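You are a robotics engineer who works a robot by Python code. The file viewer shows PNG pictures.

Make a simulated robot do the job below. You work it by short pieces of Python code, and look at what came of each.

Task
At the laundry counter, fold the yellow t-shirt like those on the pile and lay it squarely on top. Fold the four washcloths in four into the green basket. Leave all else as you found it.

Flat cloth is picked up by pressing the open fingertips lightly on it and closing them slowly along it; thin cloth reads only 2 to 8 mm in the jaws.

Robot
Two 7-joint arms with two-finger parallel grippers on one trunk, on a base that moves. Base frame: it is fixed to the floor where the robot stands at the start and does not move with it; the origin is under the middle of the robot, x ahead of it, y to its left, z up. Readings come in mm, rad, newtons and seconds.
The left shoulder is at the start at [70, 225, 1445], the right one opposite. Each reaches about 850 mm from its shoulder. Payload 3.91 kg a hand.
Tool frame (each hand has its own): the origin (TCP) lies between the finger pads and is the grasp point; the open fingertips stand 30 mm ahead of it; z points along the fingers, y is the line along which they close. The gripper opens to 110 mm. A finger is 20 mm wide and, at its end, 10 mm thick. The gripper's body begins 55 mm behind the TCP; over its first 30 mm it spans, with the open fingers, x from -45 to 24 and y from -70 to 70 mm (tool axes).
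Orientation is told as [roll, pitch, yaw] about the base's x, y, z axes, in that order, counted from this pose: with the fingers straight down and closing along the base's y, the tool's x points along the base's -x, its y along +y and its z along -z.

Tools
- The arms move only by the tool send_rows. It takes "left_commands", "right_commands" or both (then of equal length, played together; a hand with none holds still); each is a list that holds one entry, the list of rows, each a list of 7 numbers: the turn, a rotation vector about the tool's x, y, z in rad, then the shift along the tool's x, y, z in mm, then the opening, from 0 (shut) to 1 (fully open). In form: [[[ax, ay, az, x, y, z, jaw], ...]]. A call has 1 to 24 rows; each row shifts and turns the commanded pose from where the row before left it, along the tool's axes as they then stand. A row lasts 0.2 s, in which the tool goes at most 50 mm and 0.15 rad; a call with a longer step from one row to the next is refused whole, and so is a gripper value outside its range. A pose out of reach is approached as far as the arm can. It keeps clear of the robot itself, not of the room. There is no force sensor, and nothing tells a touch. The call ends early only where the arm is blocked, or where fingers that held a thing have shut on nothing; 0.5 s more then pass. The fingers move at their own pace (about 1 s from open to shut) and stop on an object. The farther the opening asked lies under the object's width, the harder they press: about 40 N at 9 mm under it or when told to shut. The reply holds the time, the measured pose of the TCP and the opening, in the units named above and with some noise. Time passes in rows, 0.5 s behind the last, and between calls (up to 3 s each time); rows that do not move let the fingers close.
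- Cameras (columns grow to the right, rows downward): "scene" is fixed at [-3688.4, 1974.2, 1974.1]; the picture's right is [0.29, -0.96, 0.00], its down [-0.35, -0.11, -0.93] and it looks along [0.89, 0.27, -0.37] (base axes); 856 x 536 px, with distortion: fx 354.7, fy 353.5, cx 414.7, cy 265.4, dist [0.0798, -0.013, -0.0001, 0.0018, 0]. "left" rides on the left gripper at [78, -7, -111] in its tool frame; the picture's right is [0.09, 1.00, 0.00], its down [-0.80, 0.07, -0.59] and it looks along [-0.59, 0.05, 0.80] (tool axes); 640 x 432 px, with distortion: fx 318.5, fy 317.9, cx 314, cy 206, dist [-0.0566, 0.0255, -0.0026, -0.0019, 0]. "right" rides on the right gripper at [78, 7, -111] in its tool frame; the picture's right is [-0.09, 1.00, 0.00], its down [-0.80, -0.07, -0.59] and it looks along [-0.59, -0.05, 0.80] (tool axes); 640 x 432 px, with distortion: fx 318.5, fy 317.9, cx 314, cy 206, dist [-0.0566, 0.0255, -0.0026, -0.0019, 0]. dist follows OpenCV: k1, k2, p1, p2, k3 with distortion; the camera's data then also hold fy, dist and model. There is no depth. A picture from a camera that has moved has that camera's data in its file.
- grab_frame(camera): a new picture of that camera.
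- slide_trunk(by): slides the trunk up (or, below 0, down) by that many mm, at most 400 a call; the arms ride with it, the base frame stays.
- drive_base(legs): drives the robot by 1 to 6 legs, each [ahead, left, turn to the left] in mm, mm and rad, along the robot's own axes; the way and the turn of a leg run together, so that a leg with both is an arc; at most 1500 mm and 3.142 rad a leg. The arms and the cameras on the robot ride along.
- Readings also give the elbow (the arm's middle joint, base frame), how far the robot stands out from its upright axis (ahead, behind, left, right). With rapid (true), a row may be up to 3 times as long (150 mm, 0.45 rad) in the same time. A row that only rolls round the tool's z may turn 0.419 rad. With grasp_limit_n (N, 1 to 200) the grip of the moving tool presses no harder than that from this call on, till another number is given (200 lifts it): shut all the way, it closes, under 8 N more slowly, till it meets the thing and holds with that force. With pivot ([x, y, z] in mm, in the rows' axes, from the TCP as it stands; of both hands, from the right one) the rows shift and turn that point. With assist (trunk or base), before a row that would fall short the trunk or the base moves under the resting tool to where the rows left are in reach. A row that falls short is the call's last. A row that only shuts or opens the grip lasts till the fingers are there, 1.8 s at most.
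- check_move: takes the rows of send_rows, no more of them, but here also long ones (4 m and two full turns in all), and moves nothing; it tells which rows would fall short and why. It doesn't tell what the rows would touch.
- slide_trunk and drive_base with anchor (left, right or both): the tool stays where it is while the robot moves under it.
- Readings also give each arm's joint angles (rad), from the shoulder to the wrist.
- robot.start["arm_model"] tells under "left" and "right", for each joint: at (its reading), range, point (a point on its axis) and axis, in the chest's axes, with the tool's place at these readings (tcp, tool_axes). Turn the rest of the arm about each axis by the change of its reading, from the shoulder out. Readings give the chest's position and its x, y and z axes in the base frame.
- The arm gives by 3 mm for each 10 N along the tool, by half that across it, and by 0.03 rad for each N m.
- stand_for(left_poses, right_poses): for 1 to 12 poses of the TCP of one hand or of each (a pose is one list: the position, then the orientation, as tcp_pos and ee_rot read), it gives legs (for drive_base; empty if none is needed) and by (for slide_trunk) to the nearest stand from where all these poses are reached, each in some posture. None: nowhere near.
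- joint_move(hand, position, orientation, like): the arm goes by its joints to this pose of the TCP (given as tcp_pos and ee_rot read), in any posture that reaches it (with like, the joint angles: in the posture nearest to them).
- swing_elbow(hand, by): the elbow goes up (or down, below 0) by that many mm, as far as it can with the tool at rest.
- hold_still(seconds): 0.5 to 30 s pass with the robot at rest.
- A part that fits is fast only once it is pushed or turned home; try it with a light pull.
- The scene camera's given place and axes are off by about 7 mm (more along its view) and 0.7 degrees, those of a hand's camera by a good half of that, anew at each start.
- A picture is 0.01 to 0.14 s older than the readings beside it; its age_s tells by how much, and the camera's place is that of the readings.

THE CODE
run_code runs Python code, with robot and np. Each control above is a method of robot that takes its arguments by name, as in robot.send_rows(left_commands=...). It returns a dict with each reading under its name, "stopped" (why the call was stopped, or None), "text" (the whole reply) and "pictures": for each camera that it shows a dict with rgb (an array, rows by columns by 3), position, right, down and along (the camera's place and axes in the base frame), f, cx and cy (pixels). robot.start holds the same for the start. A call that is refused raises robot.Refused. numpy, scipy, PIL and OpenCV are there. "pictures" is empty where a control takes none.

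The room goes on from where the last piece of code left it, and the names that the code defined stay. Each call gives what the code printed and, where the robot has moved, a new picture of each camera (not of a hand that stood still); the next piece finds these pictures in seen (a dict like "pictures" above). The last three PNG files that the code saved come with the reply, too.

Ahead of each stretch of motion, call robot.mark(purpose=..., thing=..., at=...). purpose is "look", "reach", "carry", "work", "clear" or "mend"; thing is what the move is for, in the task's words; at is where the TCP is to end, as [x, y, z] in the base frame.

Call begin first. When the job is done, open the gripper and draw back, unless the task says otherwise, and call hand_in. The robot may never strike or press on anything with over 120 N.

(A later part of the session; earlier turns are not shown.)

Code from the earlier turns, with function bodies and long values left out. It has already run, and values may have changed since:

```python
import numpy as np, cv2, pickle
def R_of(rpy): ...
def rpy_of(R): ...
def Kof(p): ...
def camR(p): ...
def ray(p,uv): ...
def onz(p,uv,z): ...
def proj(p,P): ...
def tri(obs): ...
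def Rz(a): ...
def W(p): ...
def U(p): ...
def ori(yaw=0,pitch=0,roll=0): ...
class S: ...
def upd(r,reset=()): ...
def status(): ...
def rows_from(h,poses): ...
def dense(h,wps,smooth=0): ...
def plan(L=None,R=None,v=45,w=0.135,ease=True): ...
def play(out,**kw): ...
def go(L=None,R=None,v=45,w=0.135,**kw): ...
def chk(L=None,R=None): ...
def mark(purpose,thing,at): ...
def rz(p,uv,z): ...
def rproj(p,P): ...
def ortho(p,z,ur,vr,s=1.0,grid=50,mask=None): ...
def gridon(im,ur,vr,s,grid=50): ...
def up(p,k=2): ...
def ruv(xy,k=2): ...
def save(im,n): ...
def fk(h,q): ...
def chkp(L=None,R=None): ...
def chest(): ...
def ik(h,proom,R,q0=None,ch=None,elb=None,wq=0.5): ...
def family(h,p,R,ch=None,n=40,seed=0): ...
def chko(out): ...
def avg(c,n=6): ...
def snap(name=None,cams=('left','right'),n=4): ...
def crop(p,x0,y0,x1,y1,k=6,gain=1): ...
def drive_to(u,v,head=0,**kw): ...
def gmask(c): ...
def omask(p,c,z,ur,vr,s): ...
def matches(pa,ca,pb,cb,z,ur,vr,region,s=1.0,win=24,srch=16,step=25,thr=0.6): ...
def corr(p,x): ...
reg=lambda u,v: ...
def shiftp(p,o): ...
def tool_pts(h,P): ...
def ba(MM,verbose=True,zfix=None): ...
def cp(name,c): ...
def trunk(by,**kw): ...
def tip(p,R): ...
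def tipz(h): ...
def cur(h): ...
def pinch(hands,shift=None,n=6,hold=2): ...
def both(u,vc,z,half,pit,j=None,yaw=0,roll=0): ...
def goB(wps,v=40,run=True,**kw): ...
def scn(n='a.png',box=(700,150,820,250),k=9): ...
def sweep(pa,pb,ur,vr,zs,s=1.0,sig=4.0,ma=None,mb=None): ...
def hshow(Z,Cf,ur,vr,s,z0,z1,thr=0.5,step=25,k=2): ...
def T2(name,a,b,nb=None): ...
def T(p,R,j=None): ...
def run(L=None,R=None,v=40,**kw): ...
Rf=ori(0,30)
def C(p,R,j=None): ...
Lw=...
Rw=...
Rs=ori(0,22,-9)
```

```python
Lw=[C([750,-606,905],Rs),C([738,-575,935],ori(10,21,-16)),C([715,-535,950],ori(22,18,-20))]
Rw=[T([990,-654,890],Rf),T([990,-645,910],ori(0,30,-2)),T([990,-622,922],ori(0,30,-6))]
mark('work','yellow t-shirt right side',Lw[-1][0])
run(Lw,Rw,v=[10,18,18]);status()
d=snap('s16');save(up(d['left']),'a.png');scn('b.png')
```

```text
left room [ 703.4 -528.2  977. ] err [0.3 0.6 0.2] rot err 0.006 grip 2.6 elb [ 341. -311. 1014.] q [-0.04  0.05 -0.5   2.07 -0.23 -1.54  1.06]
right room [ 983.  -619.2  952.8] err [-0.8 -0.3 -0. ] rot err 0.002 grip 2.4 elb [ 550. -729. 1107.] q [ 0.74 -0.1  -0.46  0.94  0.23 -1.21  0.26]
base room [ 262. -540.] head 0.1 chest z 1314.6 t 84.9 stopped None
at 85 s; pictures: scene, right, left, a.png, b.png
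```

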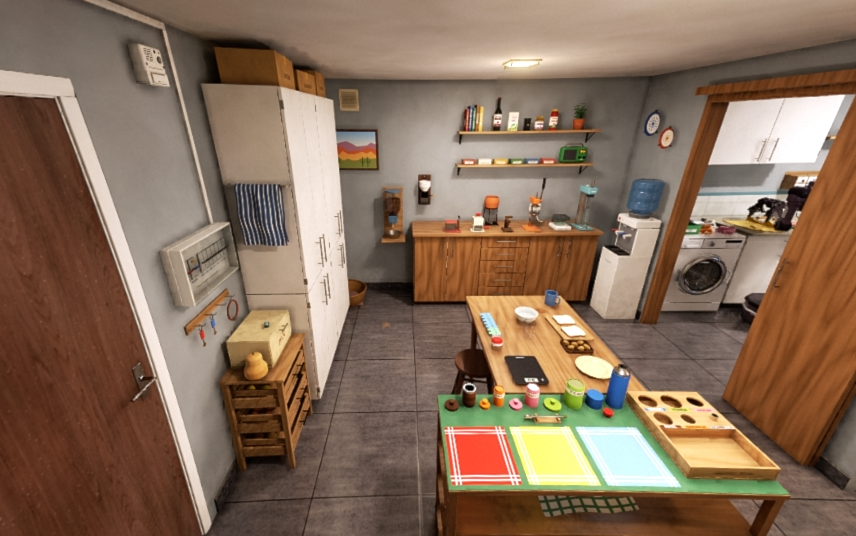

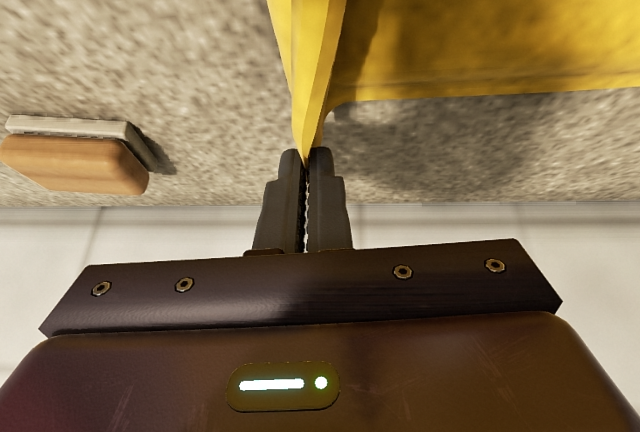

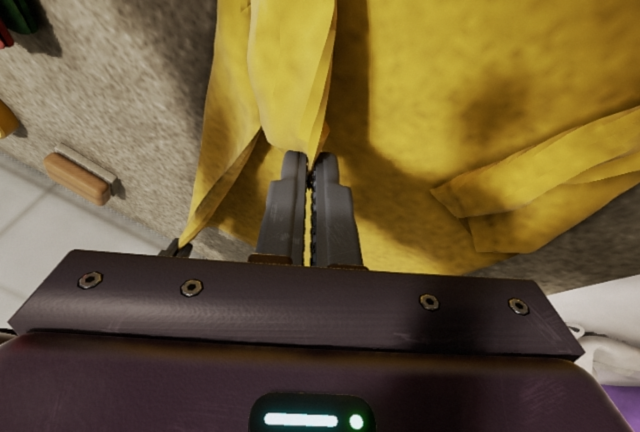

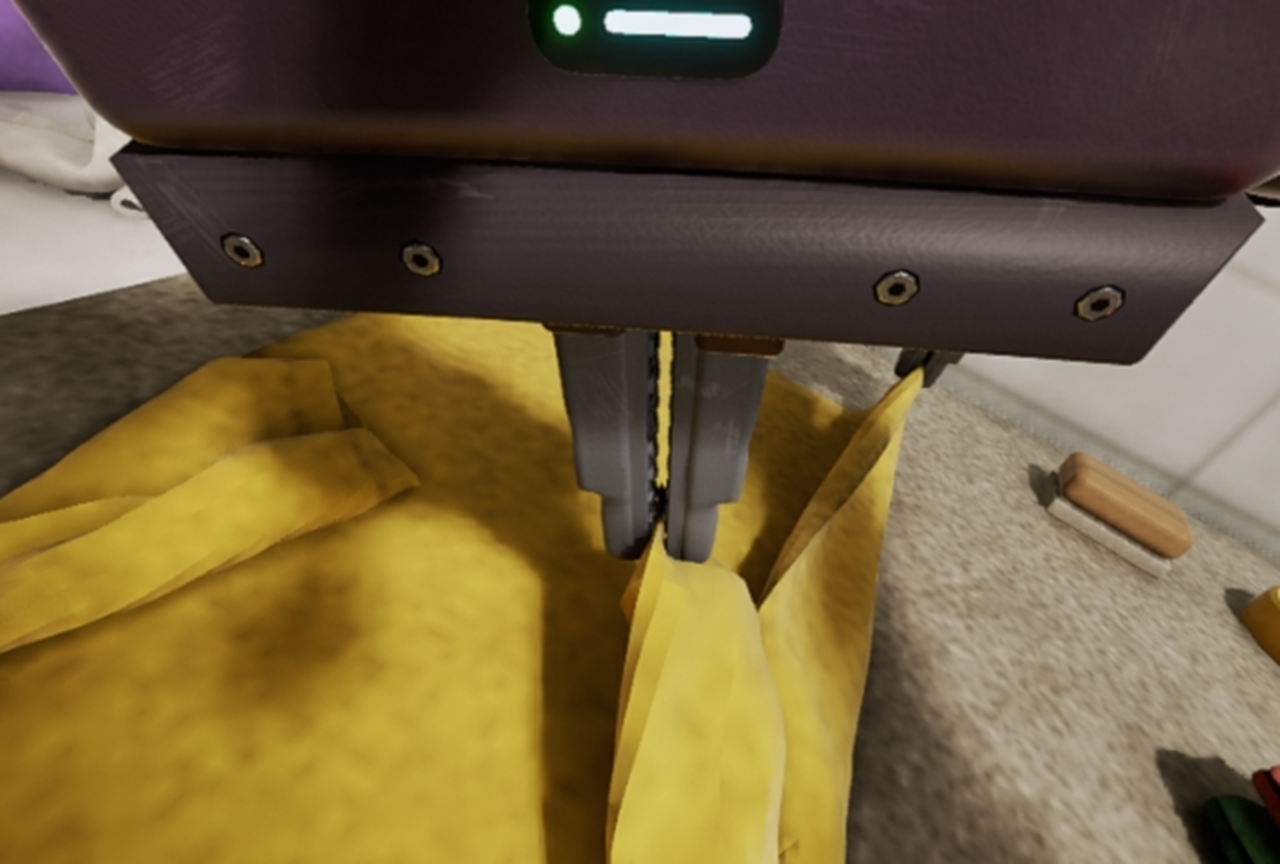

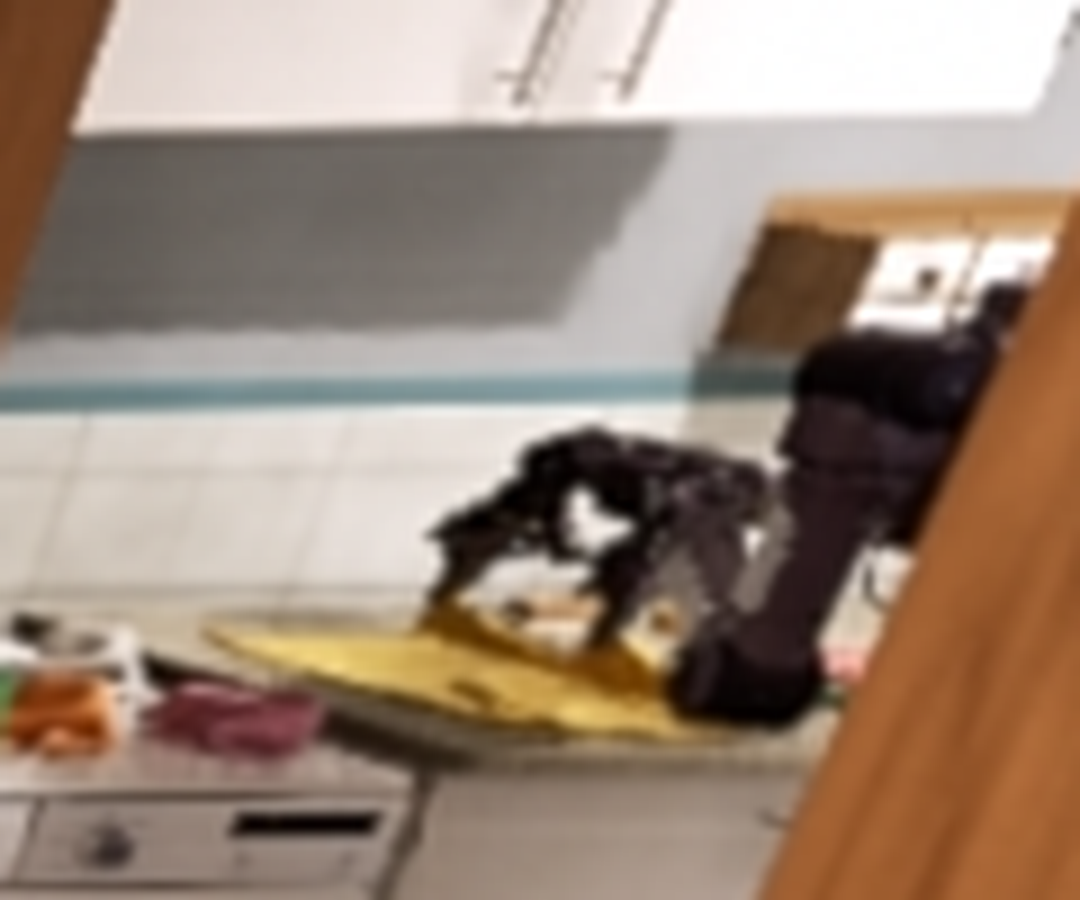

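```python
Lw=[C([692,-495,942],ori(34,18,-22)),C([678,-468,903],ori(42,18,-24))]
Rw=[T([990,-594,916],ori(0,30,-8)),T([990,-578,891],ori(0,30,-10))]
mark('work','yellow t-shirt right side',Lw[-1][0])
run(Lw,Rw,v=[16,16]);status()
d=snap('s17');save(up(d['left']),'a.png')
save(np.hstack([ortho(cp('s17','left'),886,(560,1040),(-720,-400),2,grid=25),ortho(cp('s17','right'),886,(560,1040),(-720,-400),2,grid=25)]),'b.png')
```

```text
left room [ 663.5 -463.4  928.6] err [-0.   1.2 -0.5] rot err 0.004 grip 2.6 elb [ 310. -197. 1040.] q [-0.15  0.45 -0.64  2.18  0.02 -1.33  1.43]
right room [ 983.5 -572.5  920.8] err [-0.4  0.3 -0.8] rot err 0.005 grip 2.4 elb [ 566. -691. 1137.] q [ 0.86 -0.22 -0.59  0.62  0.3  -1.1   0.36]
base room [ 262. -540.] head 0.1 chest z 1314.6 t 87.3 stopped None
at 91 s; pictures: scene, right, left, a.png, b.png
```

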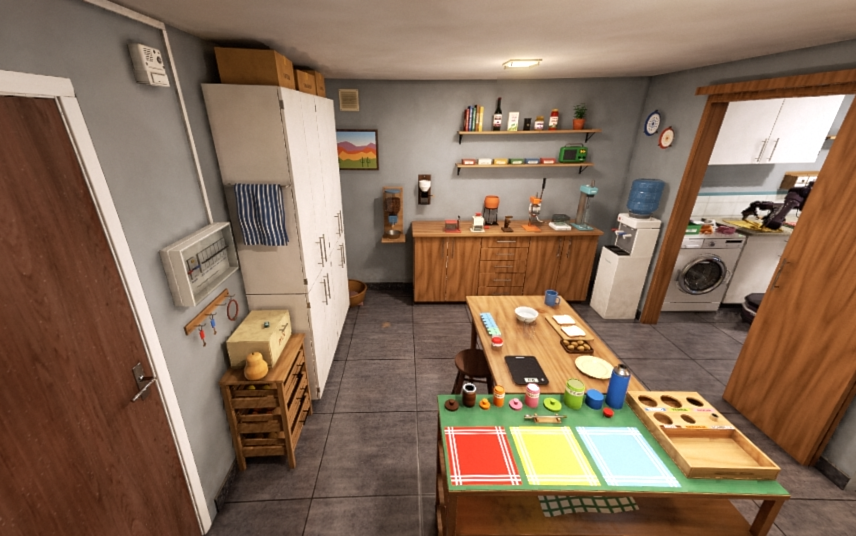

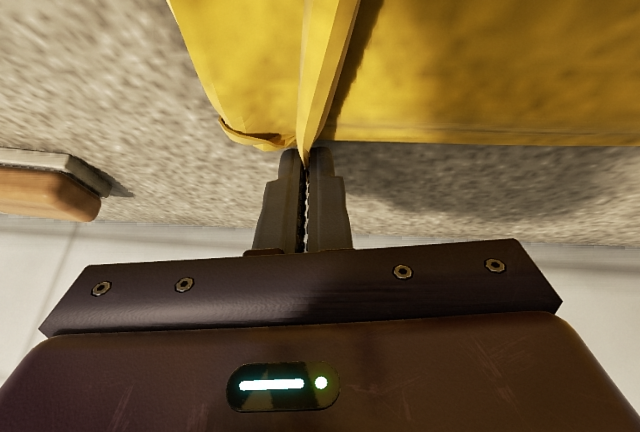

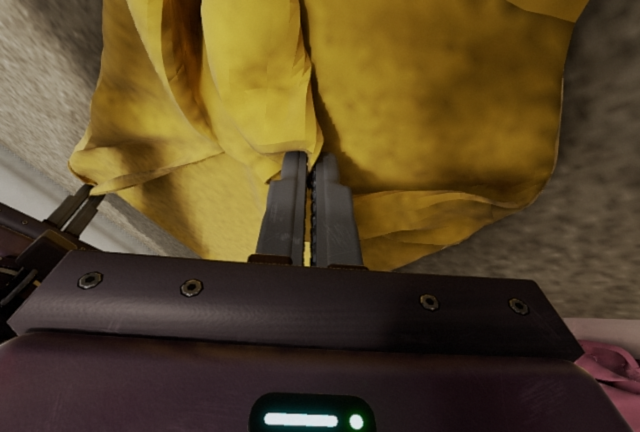

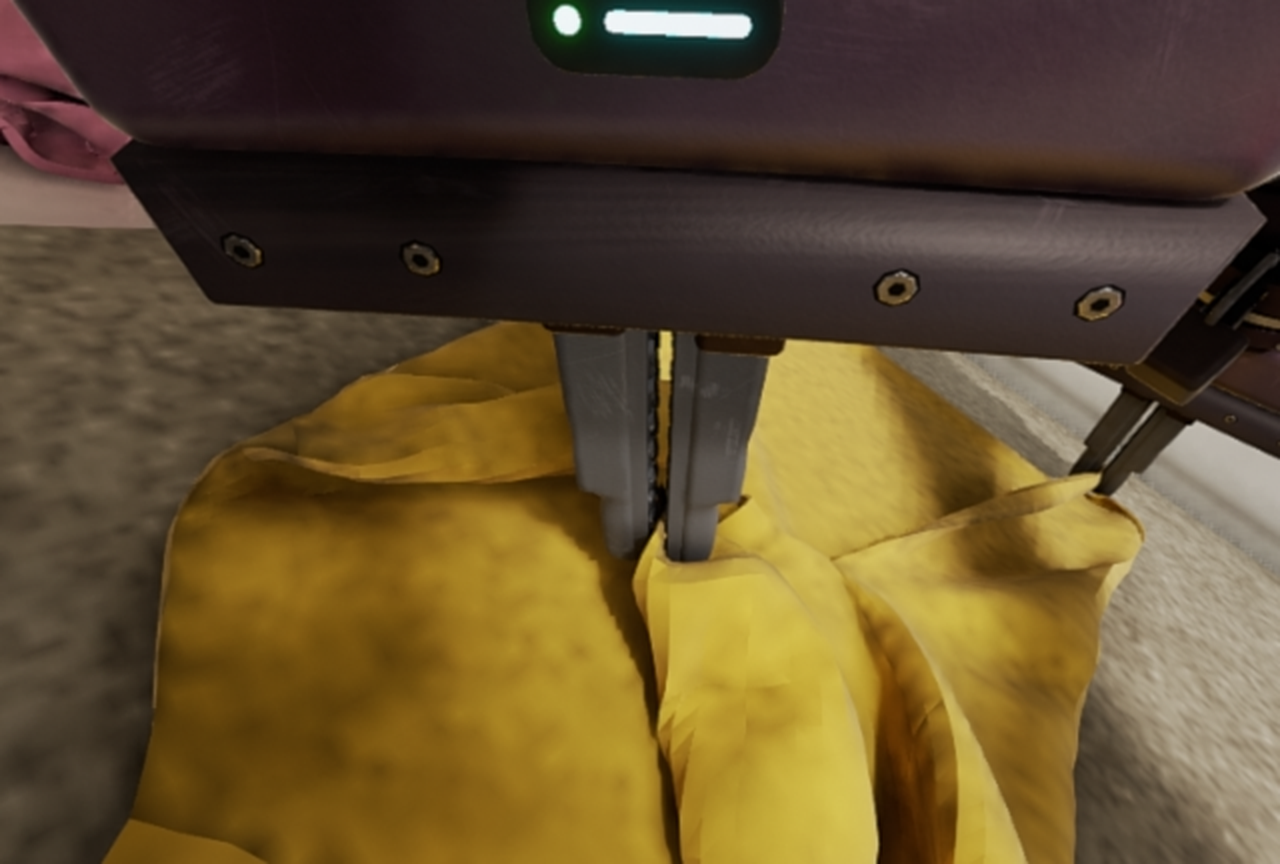

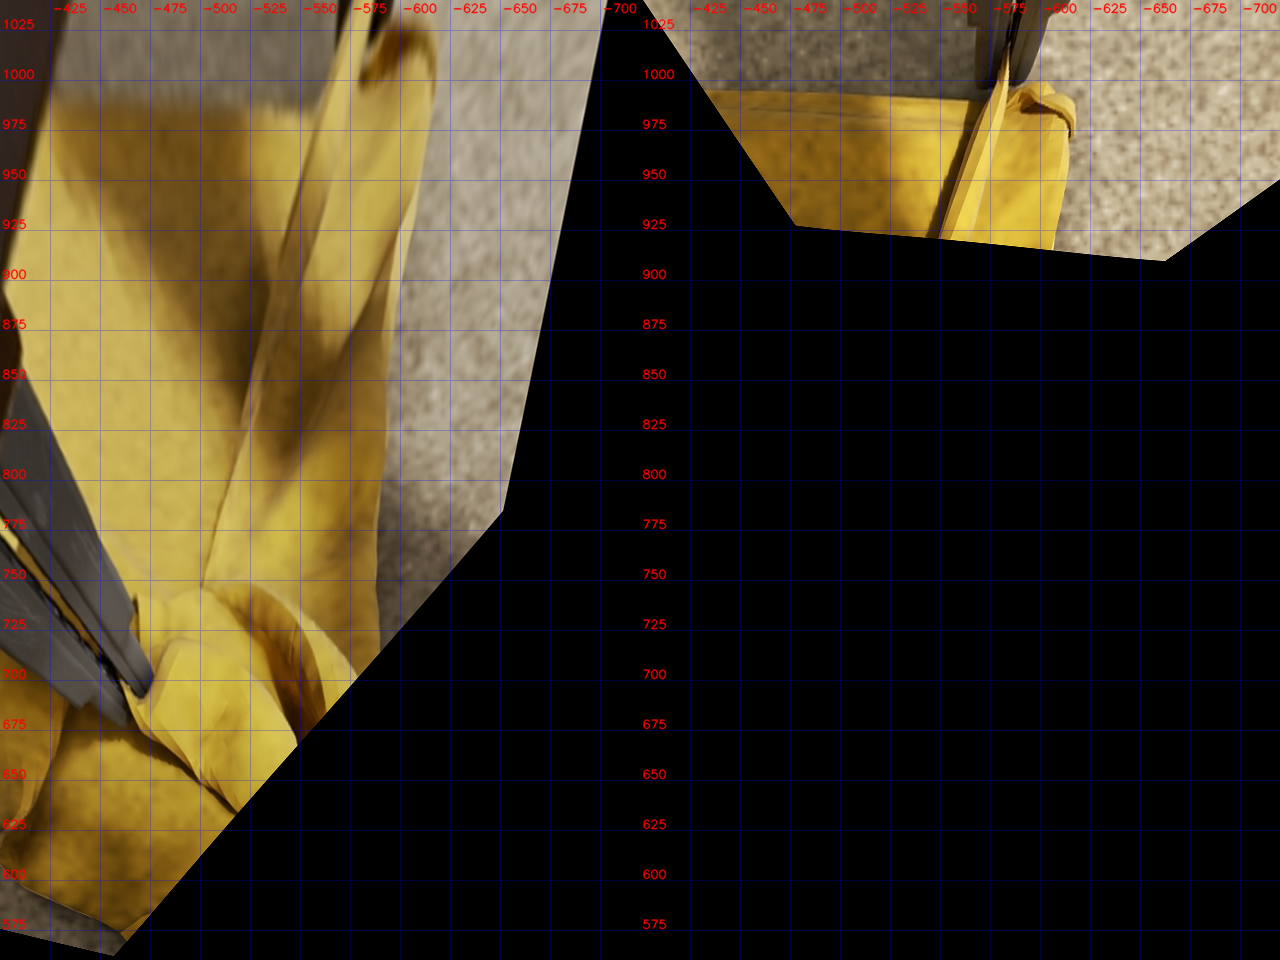

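```python
mark('clear','yellow t-shirt hem corner',[720,-680,1010])
run(R=[T([988,-562,890],ori(0,30,-10),0.33),T([986,-556,892],ori(0,30,-10),0.36),T([975,-570,940],ori(0,30,-6),0.45),T([830,-670,1000],ori(5,22,0),0.7),T([690,-690,985],ori(12,14,8),0.7)],v=[4,4,25,45,45]);status()
d=snap('s18');save(up(d['right']),'a.png');save(ortho(cp('s18','right'),888,(560,1040),(-750,-300),2,grid=25),'b.png')
```

```text
right hand would fall short: row 16, 17, 18, 19 (row 16: the arm would meet the robot's body; short by 34.0 mm and 0.07 rad; another posture of the arm reaches the last pose; with assist the robot looks for a place from which the rows are in reach)
left room [ 663.5 -463.4  928.6] err [-0.   1.2 -0.5] rot err 0.004 grip 2.6 elb [ 310. -197. 1040.] q [-0.15  0.45 -0.64  2.18  0.02 -1.33  1.43]
right room [ 983.5 -572.5  920.8] err [-0.4  0.3 -0.8] rot err 0.005 grip 2.4 elb [ 566. -691. 1137.] q [ 0.86 -0.22 -0.59  0.62  0.3  -1.1   0.36]
base room [ 262. -540.] head 0.1 chest z 1314.6 t 87.3 stopped None
at 91 s; pictures: scene, a.png, b.png
```

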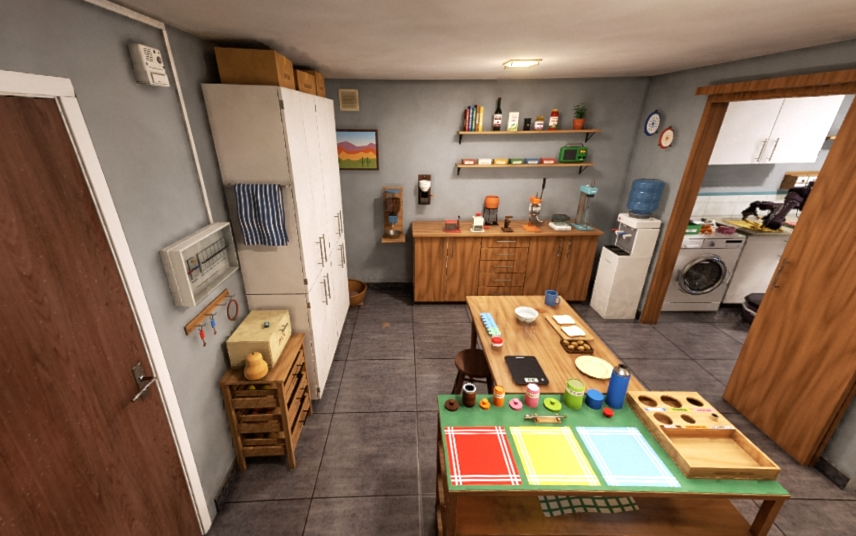

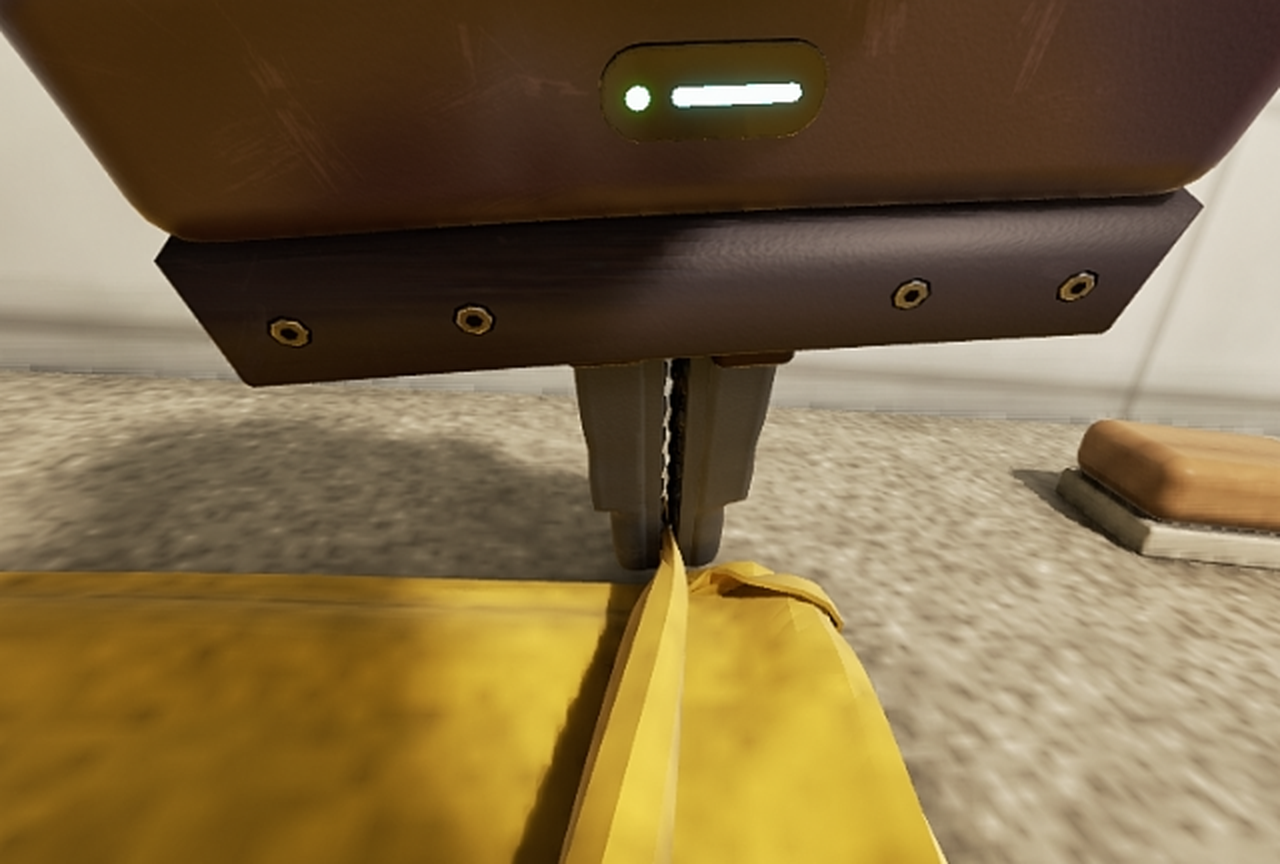

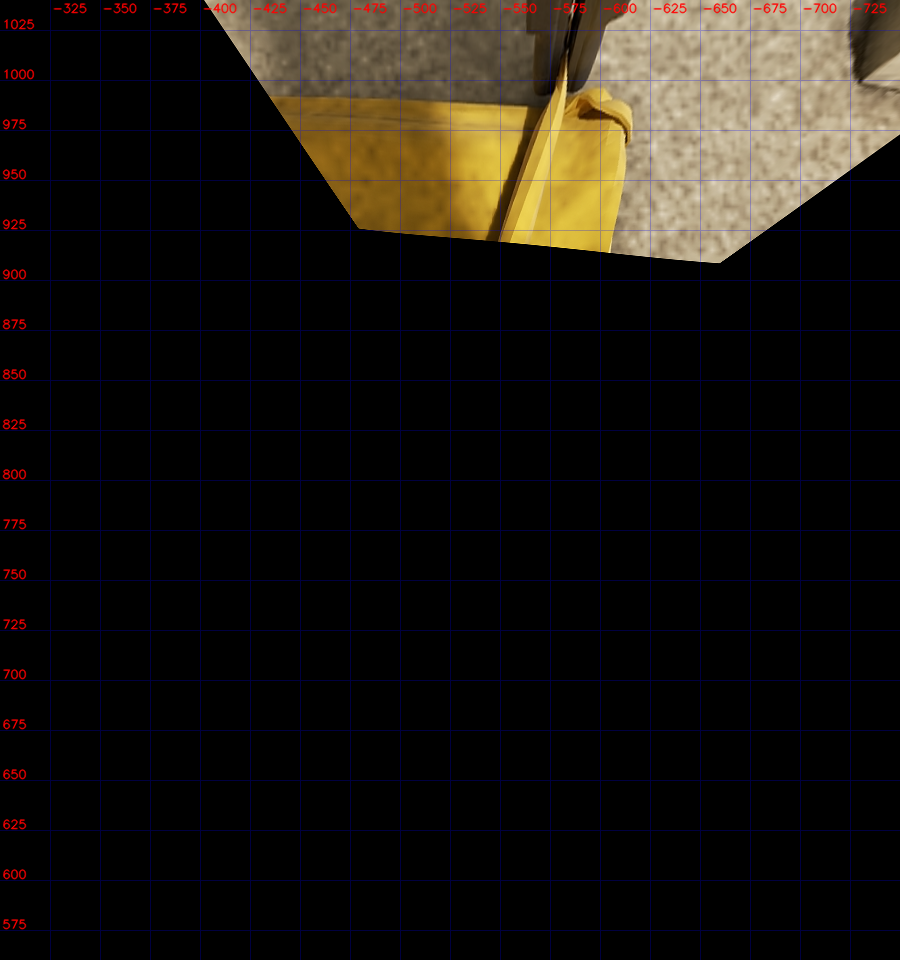

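```python
def first(cands,**kw):
    for i,(L,R,v) in enumerate(cands):
        out=plan(L,R,v=v);t=chko(out)
        if t.startswith('every'): print('variant',i);return play(out,**kw)
        print(i,t[:170])
    return False
pre=[T([988,-562,890],ori(0,30,-10),0.33),T([986,-556,892],ori(0,30,-10),0.36),T([975,-570,940],ori(0,30,-6),0.45),T([830,-670,990],ori(5,26,0),0.7)]
ok=first([(None,pre+[T([u,v,z],ori(y,p,r),0.7)],[4,4,25,45,45]) for u,v,z,y,p,r in((690,-680,985,10,22,5),(690,-660,975,10,24,0),(710,-680,985,10,24,0),(720,-680,975,10,26,0))]);status()
if ok:
    d=snap('s18');save(up(d['right']),'a.png');save(ortho(cp('s18','right'),888,(560,1040),(-750,-300),2,grid=25),'b.png')
```

```text
0 right hand would fall short: row 17, 18, 19 (row 17: the arm would meet the robot's body; short by 23.0 mm and 0.035 rad; another posture of the arm reaches the last pose
variant 1
left room [ 664.2 -463.9  928.4] err [ 0.6  0.7 -0.7] rot err 0.004 grip 2.6 elb [ 309. -199. 1039.] q [-0.15  0.44 -0.63  2.18  0.02 -1.33  1.42]
right room [ 686.1 -661.  1006. ] err [-0.9 -0.4 -0.5] rot err 0.007 grip 77.0 elb [ 306. -782. 1016.] q [-0.16  0.07 -0.28  2.28 -0.21 -1.69  0.32]
base room [ 262. -540.] head 0.1 chest z 1314.4 t 96.1 stopped None
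at 98 s; pictures: scene, right, a.png, b.png
```

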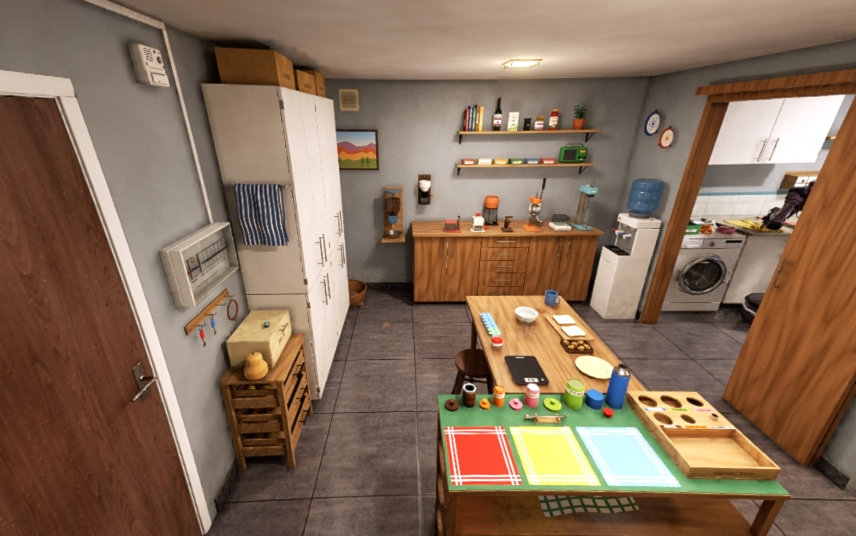

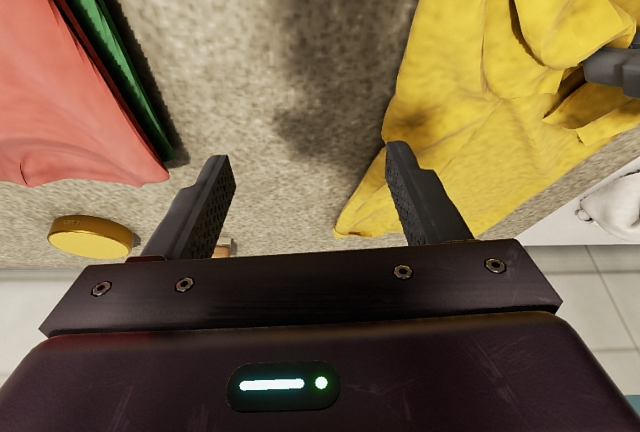

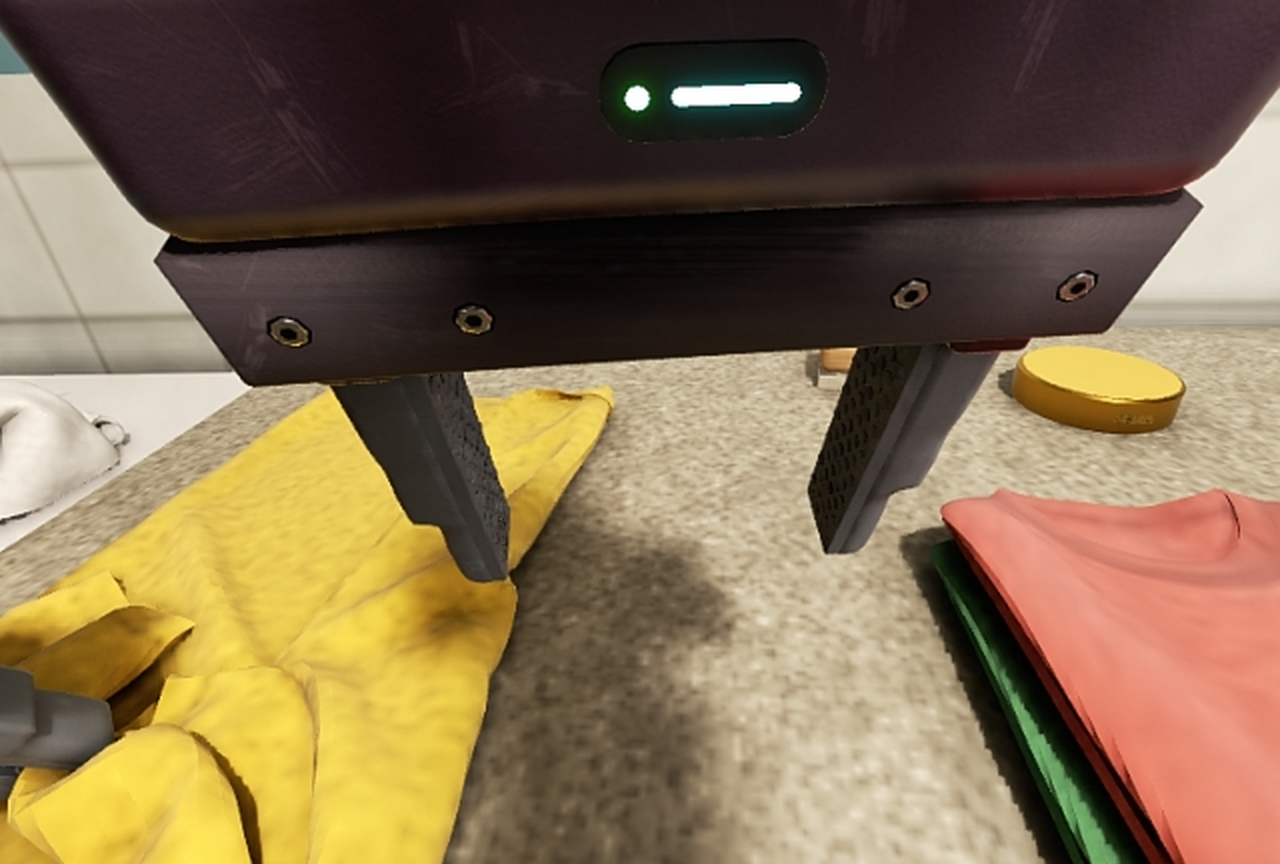

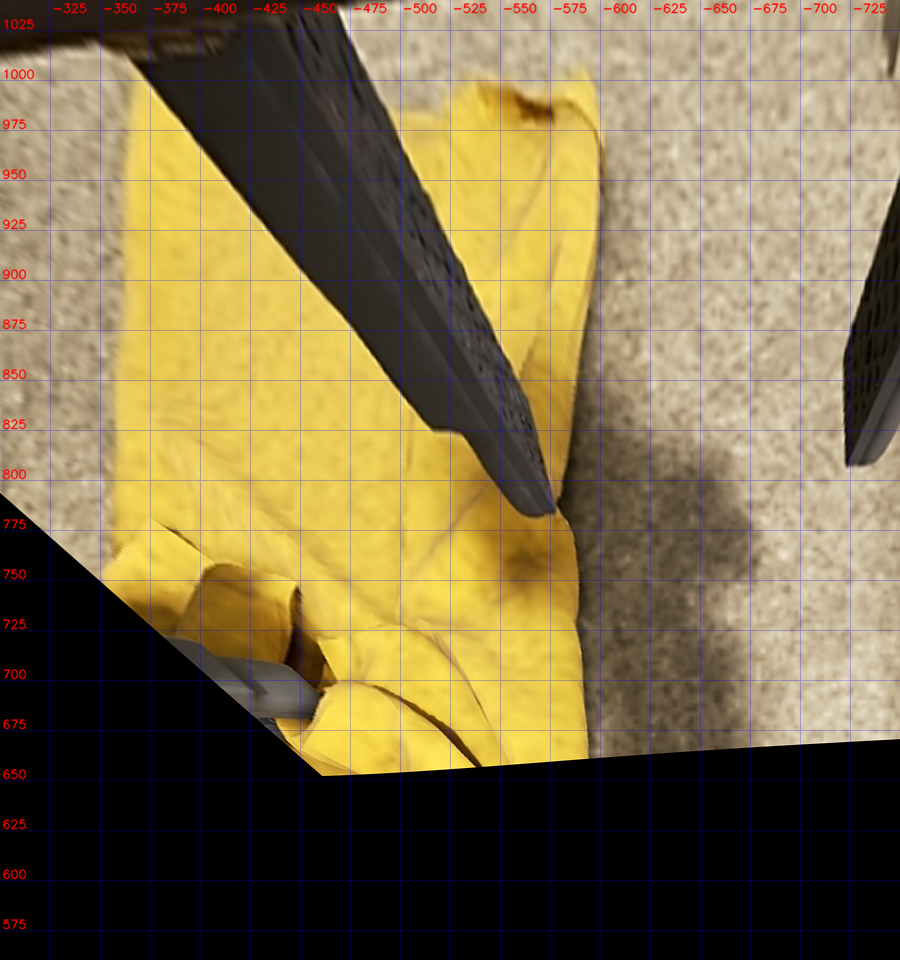

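```python
mark('work','yellow t-shirt right sleeve',[690,-520,1000])
ok=first([([C([685,-480,935],ori(38,20,-24)),C([695,-530,z],ori(32,p,-24))],None,[15,15]) for z,p in((985,28),(975,28),(965,26))]);status()
if ok:
    d=snap('s19');save(up(d['right']),'a.png');save(ortho(cp('s19','right'),888,(560,1040),(-750,-300),2,grid=25),'b.png')
```

```text
variant 0
left room [ 677.2 -525.1 1008.9] err [-0.4  1.4 -0.3] rot err 0.006 grip 2.6 elb [ 409. -199. 1047.] q [ 0.22  0.45 -0.9   2.23 -0.11 -1.54  1.59]
right room [ 685.5 -660.8 1006.7] err [-1.5 -0.3  0.2] rot err 0.007 grip 77.0 elb [ 307. -783. 1015.] q [-0.16  0.07 -0.28  2.28 -0.21 -1.69  0.32]
base room [ 262. -540.] head 0.1 chest z 1314.2 t 100.0 stopped None
at 100 s; pictures: scene, left, a.png, b.png
```

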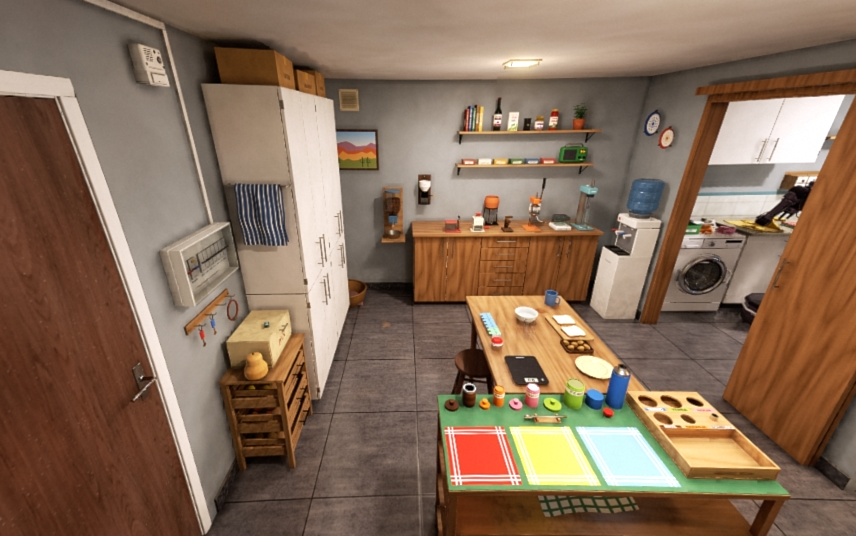

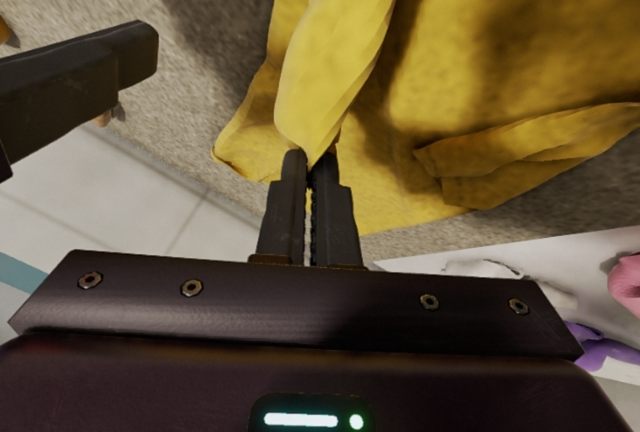

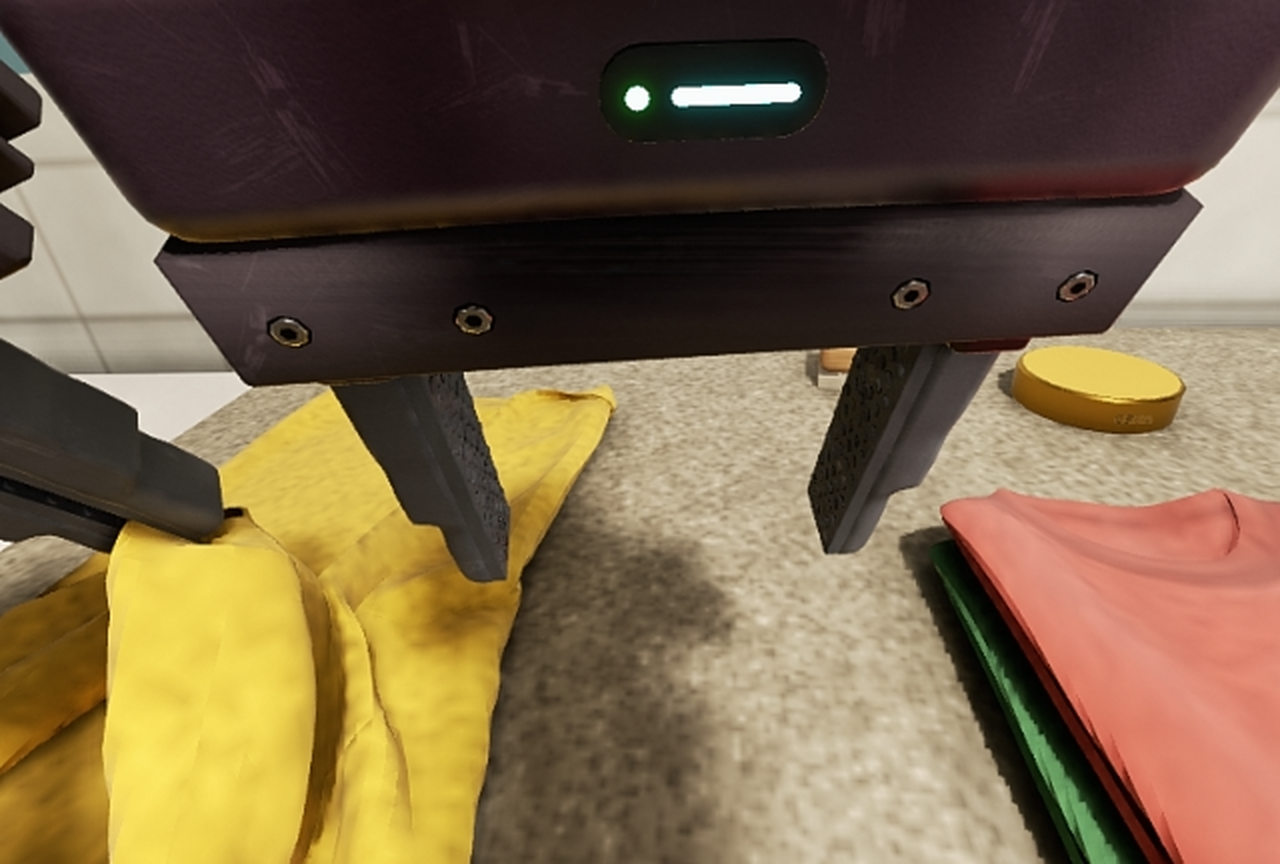

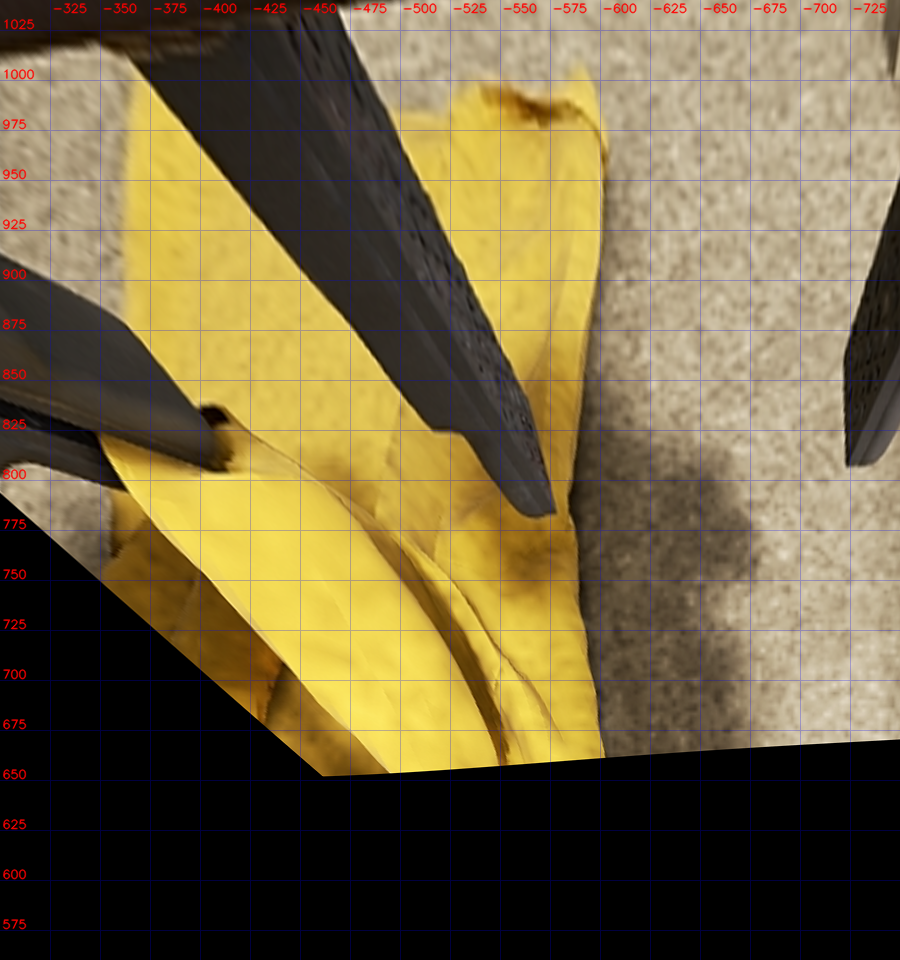

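```python
mark('work','yellow t-shirt right sleeve',[705,-595,1030])
ok=first([([C([u,v,z],ori(y,p,r))],[T([690,-760,975],ori(22,24,0),0.7)],[18]) for u,v,z,y,p,r in((715,-605,1008,25,30,-20),(720,-605,1005,25,34,-15),(730,-600,1000,25,35,-10),(730,-590,1000,25,35,-20))]);status()
if ok:
    d=snap('s20');save(up(d['right']),'a.png');save(ortho(cp('s20','right'),888,(560,1040),(-750,-300),2,grid=25),'b.png')
```

```text
0 right hand would fall short: row 1, 2, 3, 4, 5, 6 (row 1: the arm would meet the robot's body; short by 14.0 mm and 0.035 rad; another posture of the arm reaches the last
1 left hand would fall short: row 6 (row 6: the arm would meet the other arm; short by 4.0 mm and 0.0 rad; the last pose is in reach with the trunk moved by -150.0 mm; with
2 left hand would fall short: row 6 (row 6: the arm would meet the other arm; short by 7.0 mm and 0.017 rad; the last pose is in reach with the trunk moved by -150.0 mm; wi
3 right hand would fall short: row 1, 2, 3, 4, 5, 6 (row 1: the arm would meet the robot's body; short by 14.0 mm and 0.035 rad; another posture of the arm reaches the last
left room [ 677.2 -525.1 1008.9] err [-0.4  1.4 -0.3] rot err 0.006 grip 2.6 elb [ 409. -199. 1047.] q [ 0.22  0.45 -0.9   2.23 -0.11 -1.54  1.59]
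right room [ 685.5 -660.8 1006.7] err [-1.5 -0.3  0.2] rot err 0.007 grip 77.0 elb [ 307. -783. 1015.] q [-0.16  0.07 -0.28  2.28 -0.21 -1.69  0.32]
base room [ 262. -540.] head 0.1 chest z 1314.2 t 100.0 stopped None
at 100 s; pictures: scene
```

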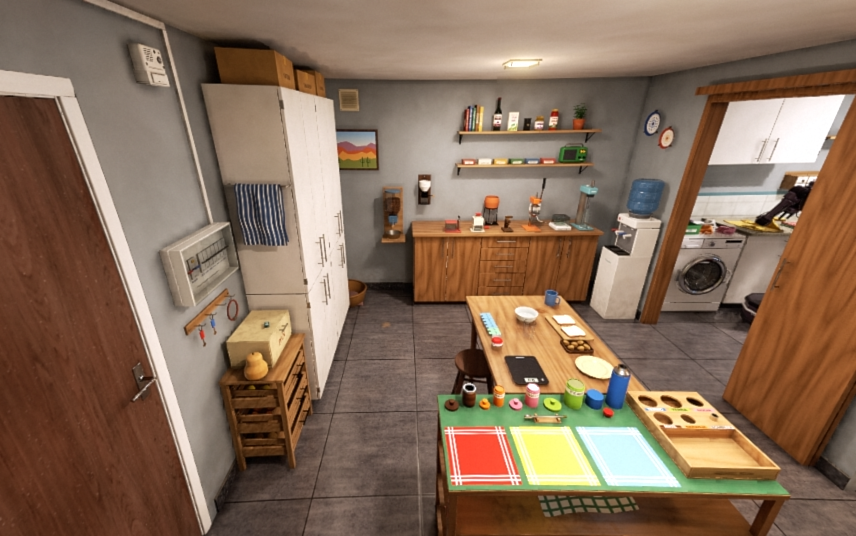

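```python
ok=first([([C([715,-603,1008],ori(25,30,-20))],[T([u,v,z],ori(y,p,r),0.7)],[18]) for u,v,z,y,p,r in((720,-760,965,15,32,0),(740,-770,960,15,32,10),(760,-770,965,20,35,15),(780,-780,975,25,36,20))]);status()
if ok:
    d=snap('s20');save(up(d['right']),'a.png');save(ortho(cp('s20','right'),888,(560,1040),(-750,-300),2,grid=25),'b.png')
```

```text
0 right hand would fall short: row 4 (row 4: the arm would meet the robot's body; short by 7.0 mm and 0.017 rad; another posture of the arm reaches the last pose; with assi
1 right hand would fall short: row 3 (row 3: the arm would meet the robot's body; short by 7.0 mm and 0.017 rad; another posture of the arm reaches the last pose; with assi
2 right hand would fall short: row 2, 5 (row 2: the arm would meet the robot's body; short by 4.0 mm and 0.017 rad; another posture of the arm reaches the last pose; with a
3 right hand would fall short: row 1, 2, 3, 4, 5, 6, 7, 8, 9 (row 1: the arm would meet the robot's body; short by 13.0 mm and 0.052 rad; another posture of the arm reaches
left room [ 677.2 -525.1 1008.9] err [-0.4  1.4 -0.3] rot err 0.006 grip 2.6 elb [ 409. -199. 1047.] q [ 0.22  0.45 -0.9   2.23 -0.11 -1.54  1.59]
right room [ 685.5 -660.8 1006.7] err [-1.5 -0.3  0.2] rot err 0.007 grip 77.0 elb [ 307. -783. 1015.] q [-0.16  0.07 -0.28  2.28 -0.21 -1.69  0.32]
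base room [ 262. -540.] head 0.1 chest z 1314.2 t 100.0 stopped None
at 100 s; pictures: scene
```

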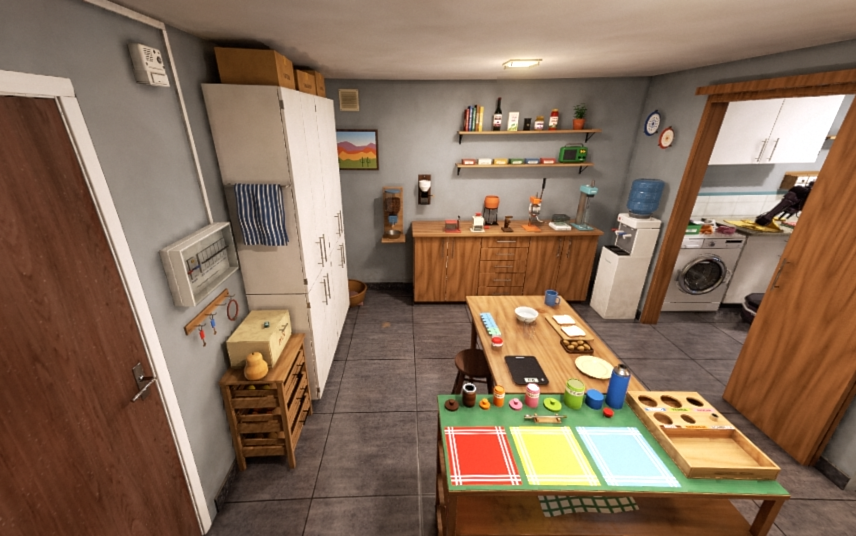

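```python
ok=first([([C([705,-560,1000],ori(28,29,-22)),C([715,-603,1008],ori(25,30,-20))],[T([715,-700,965],ori(y,p,0),0.7),T([u,v,z],ori(y,p,r),0.7)],[18,18]) for u,v,z,y,p,r in((720,-760,960,3,30,0),(730,-760,955,0,34,0),(740,-765,955,-10,34,0),(740,-765,955,-20,34,0))]);status()
if ok:
    d=snap('s20');save(up(d['right']),'a.png');save(ortho(cp('s20','right'),888,(560,1040),(-750,-300),2,grid=25),'b.png')
```

```text
variant 0
left room [ 698.  -598.9 1032.2] err [ 0.1  0.8 -0.2] rot err 0.005 grip 2.6 elb [ 461. -272. 1044.] q [ 0.39  0.21 -0.99  2.04 -0.15 -1.65  1.53]
right room [ 713.  -759.9  991.3] err [-0.6  0.4  0.3] rot err 0.006 grip 77.0 elb [ 284. -747. 1019.] q [-0.24 -0.07  0.06  2.26 -0.23 -1.5   0.09]
base room [ 262. -540.] head 0.1 chest z 1314.2 t 102.5 stopped None
at 102 s; pictures: scene, right, left, a.png, b.png
```

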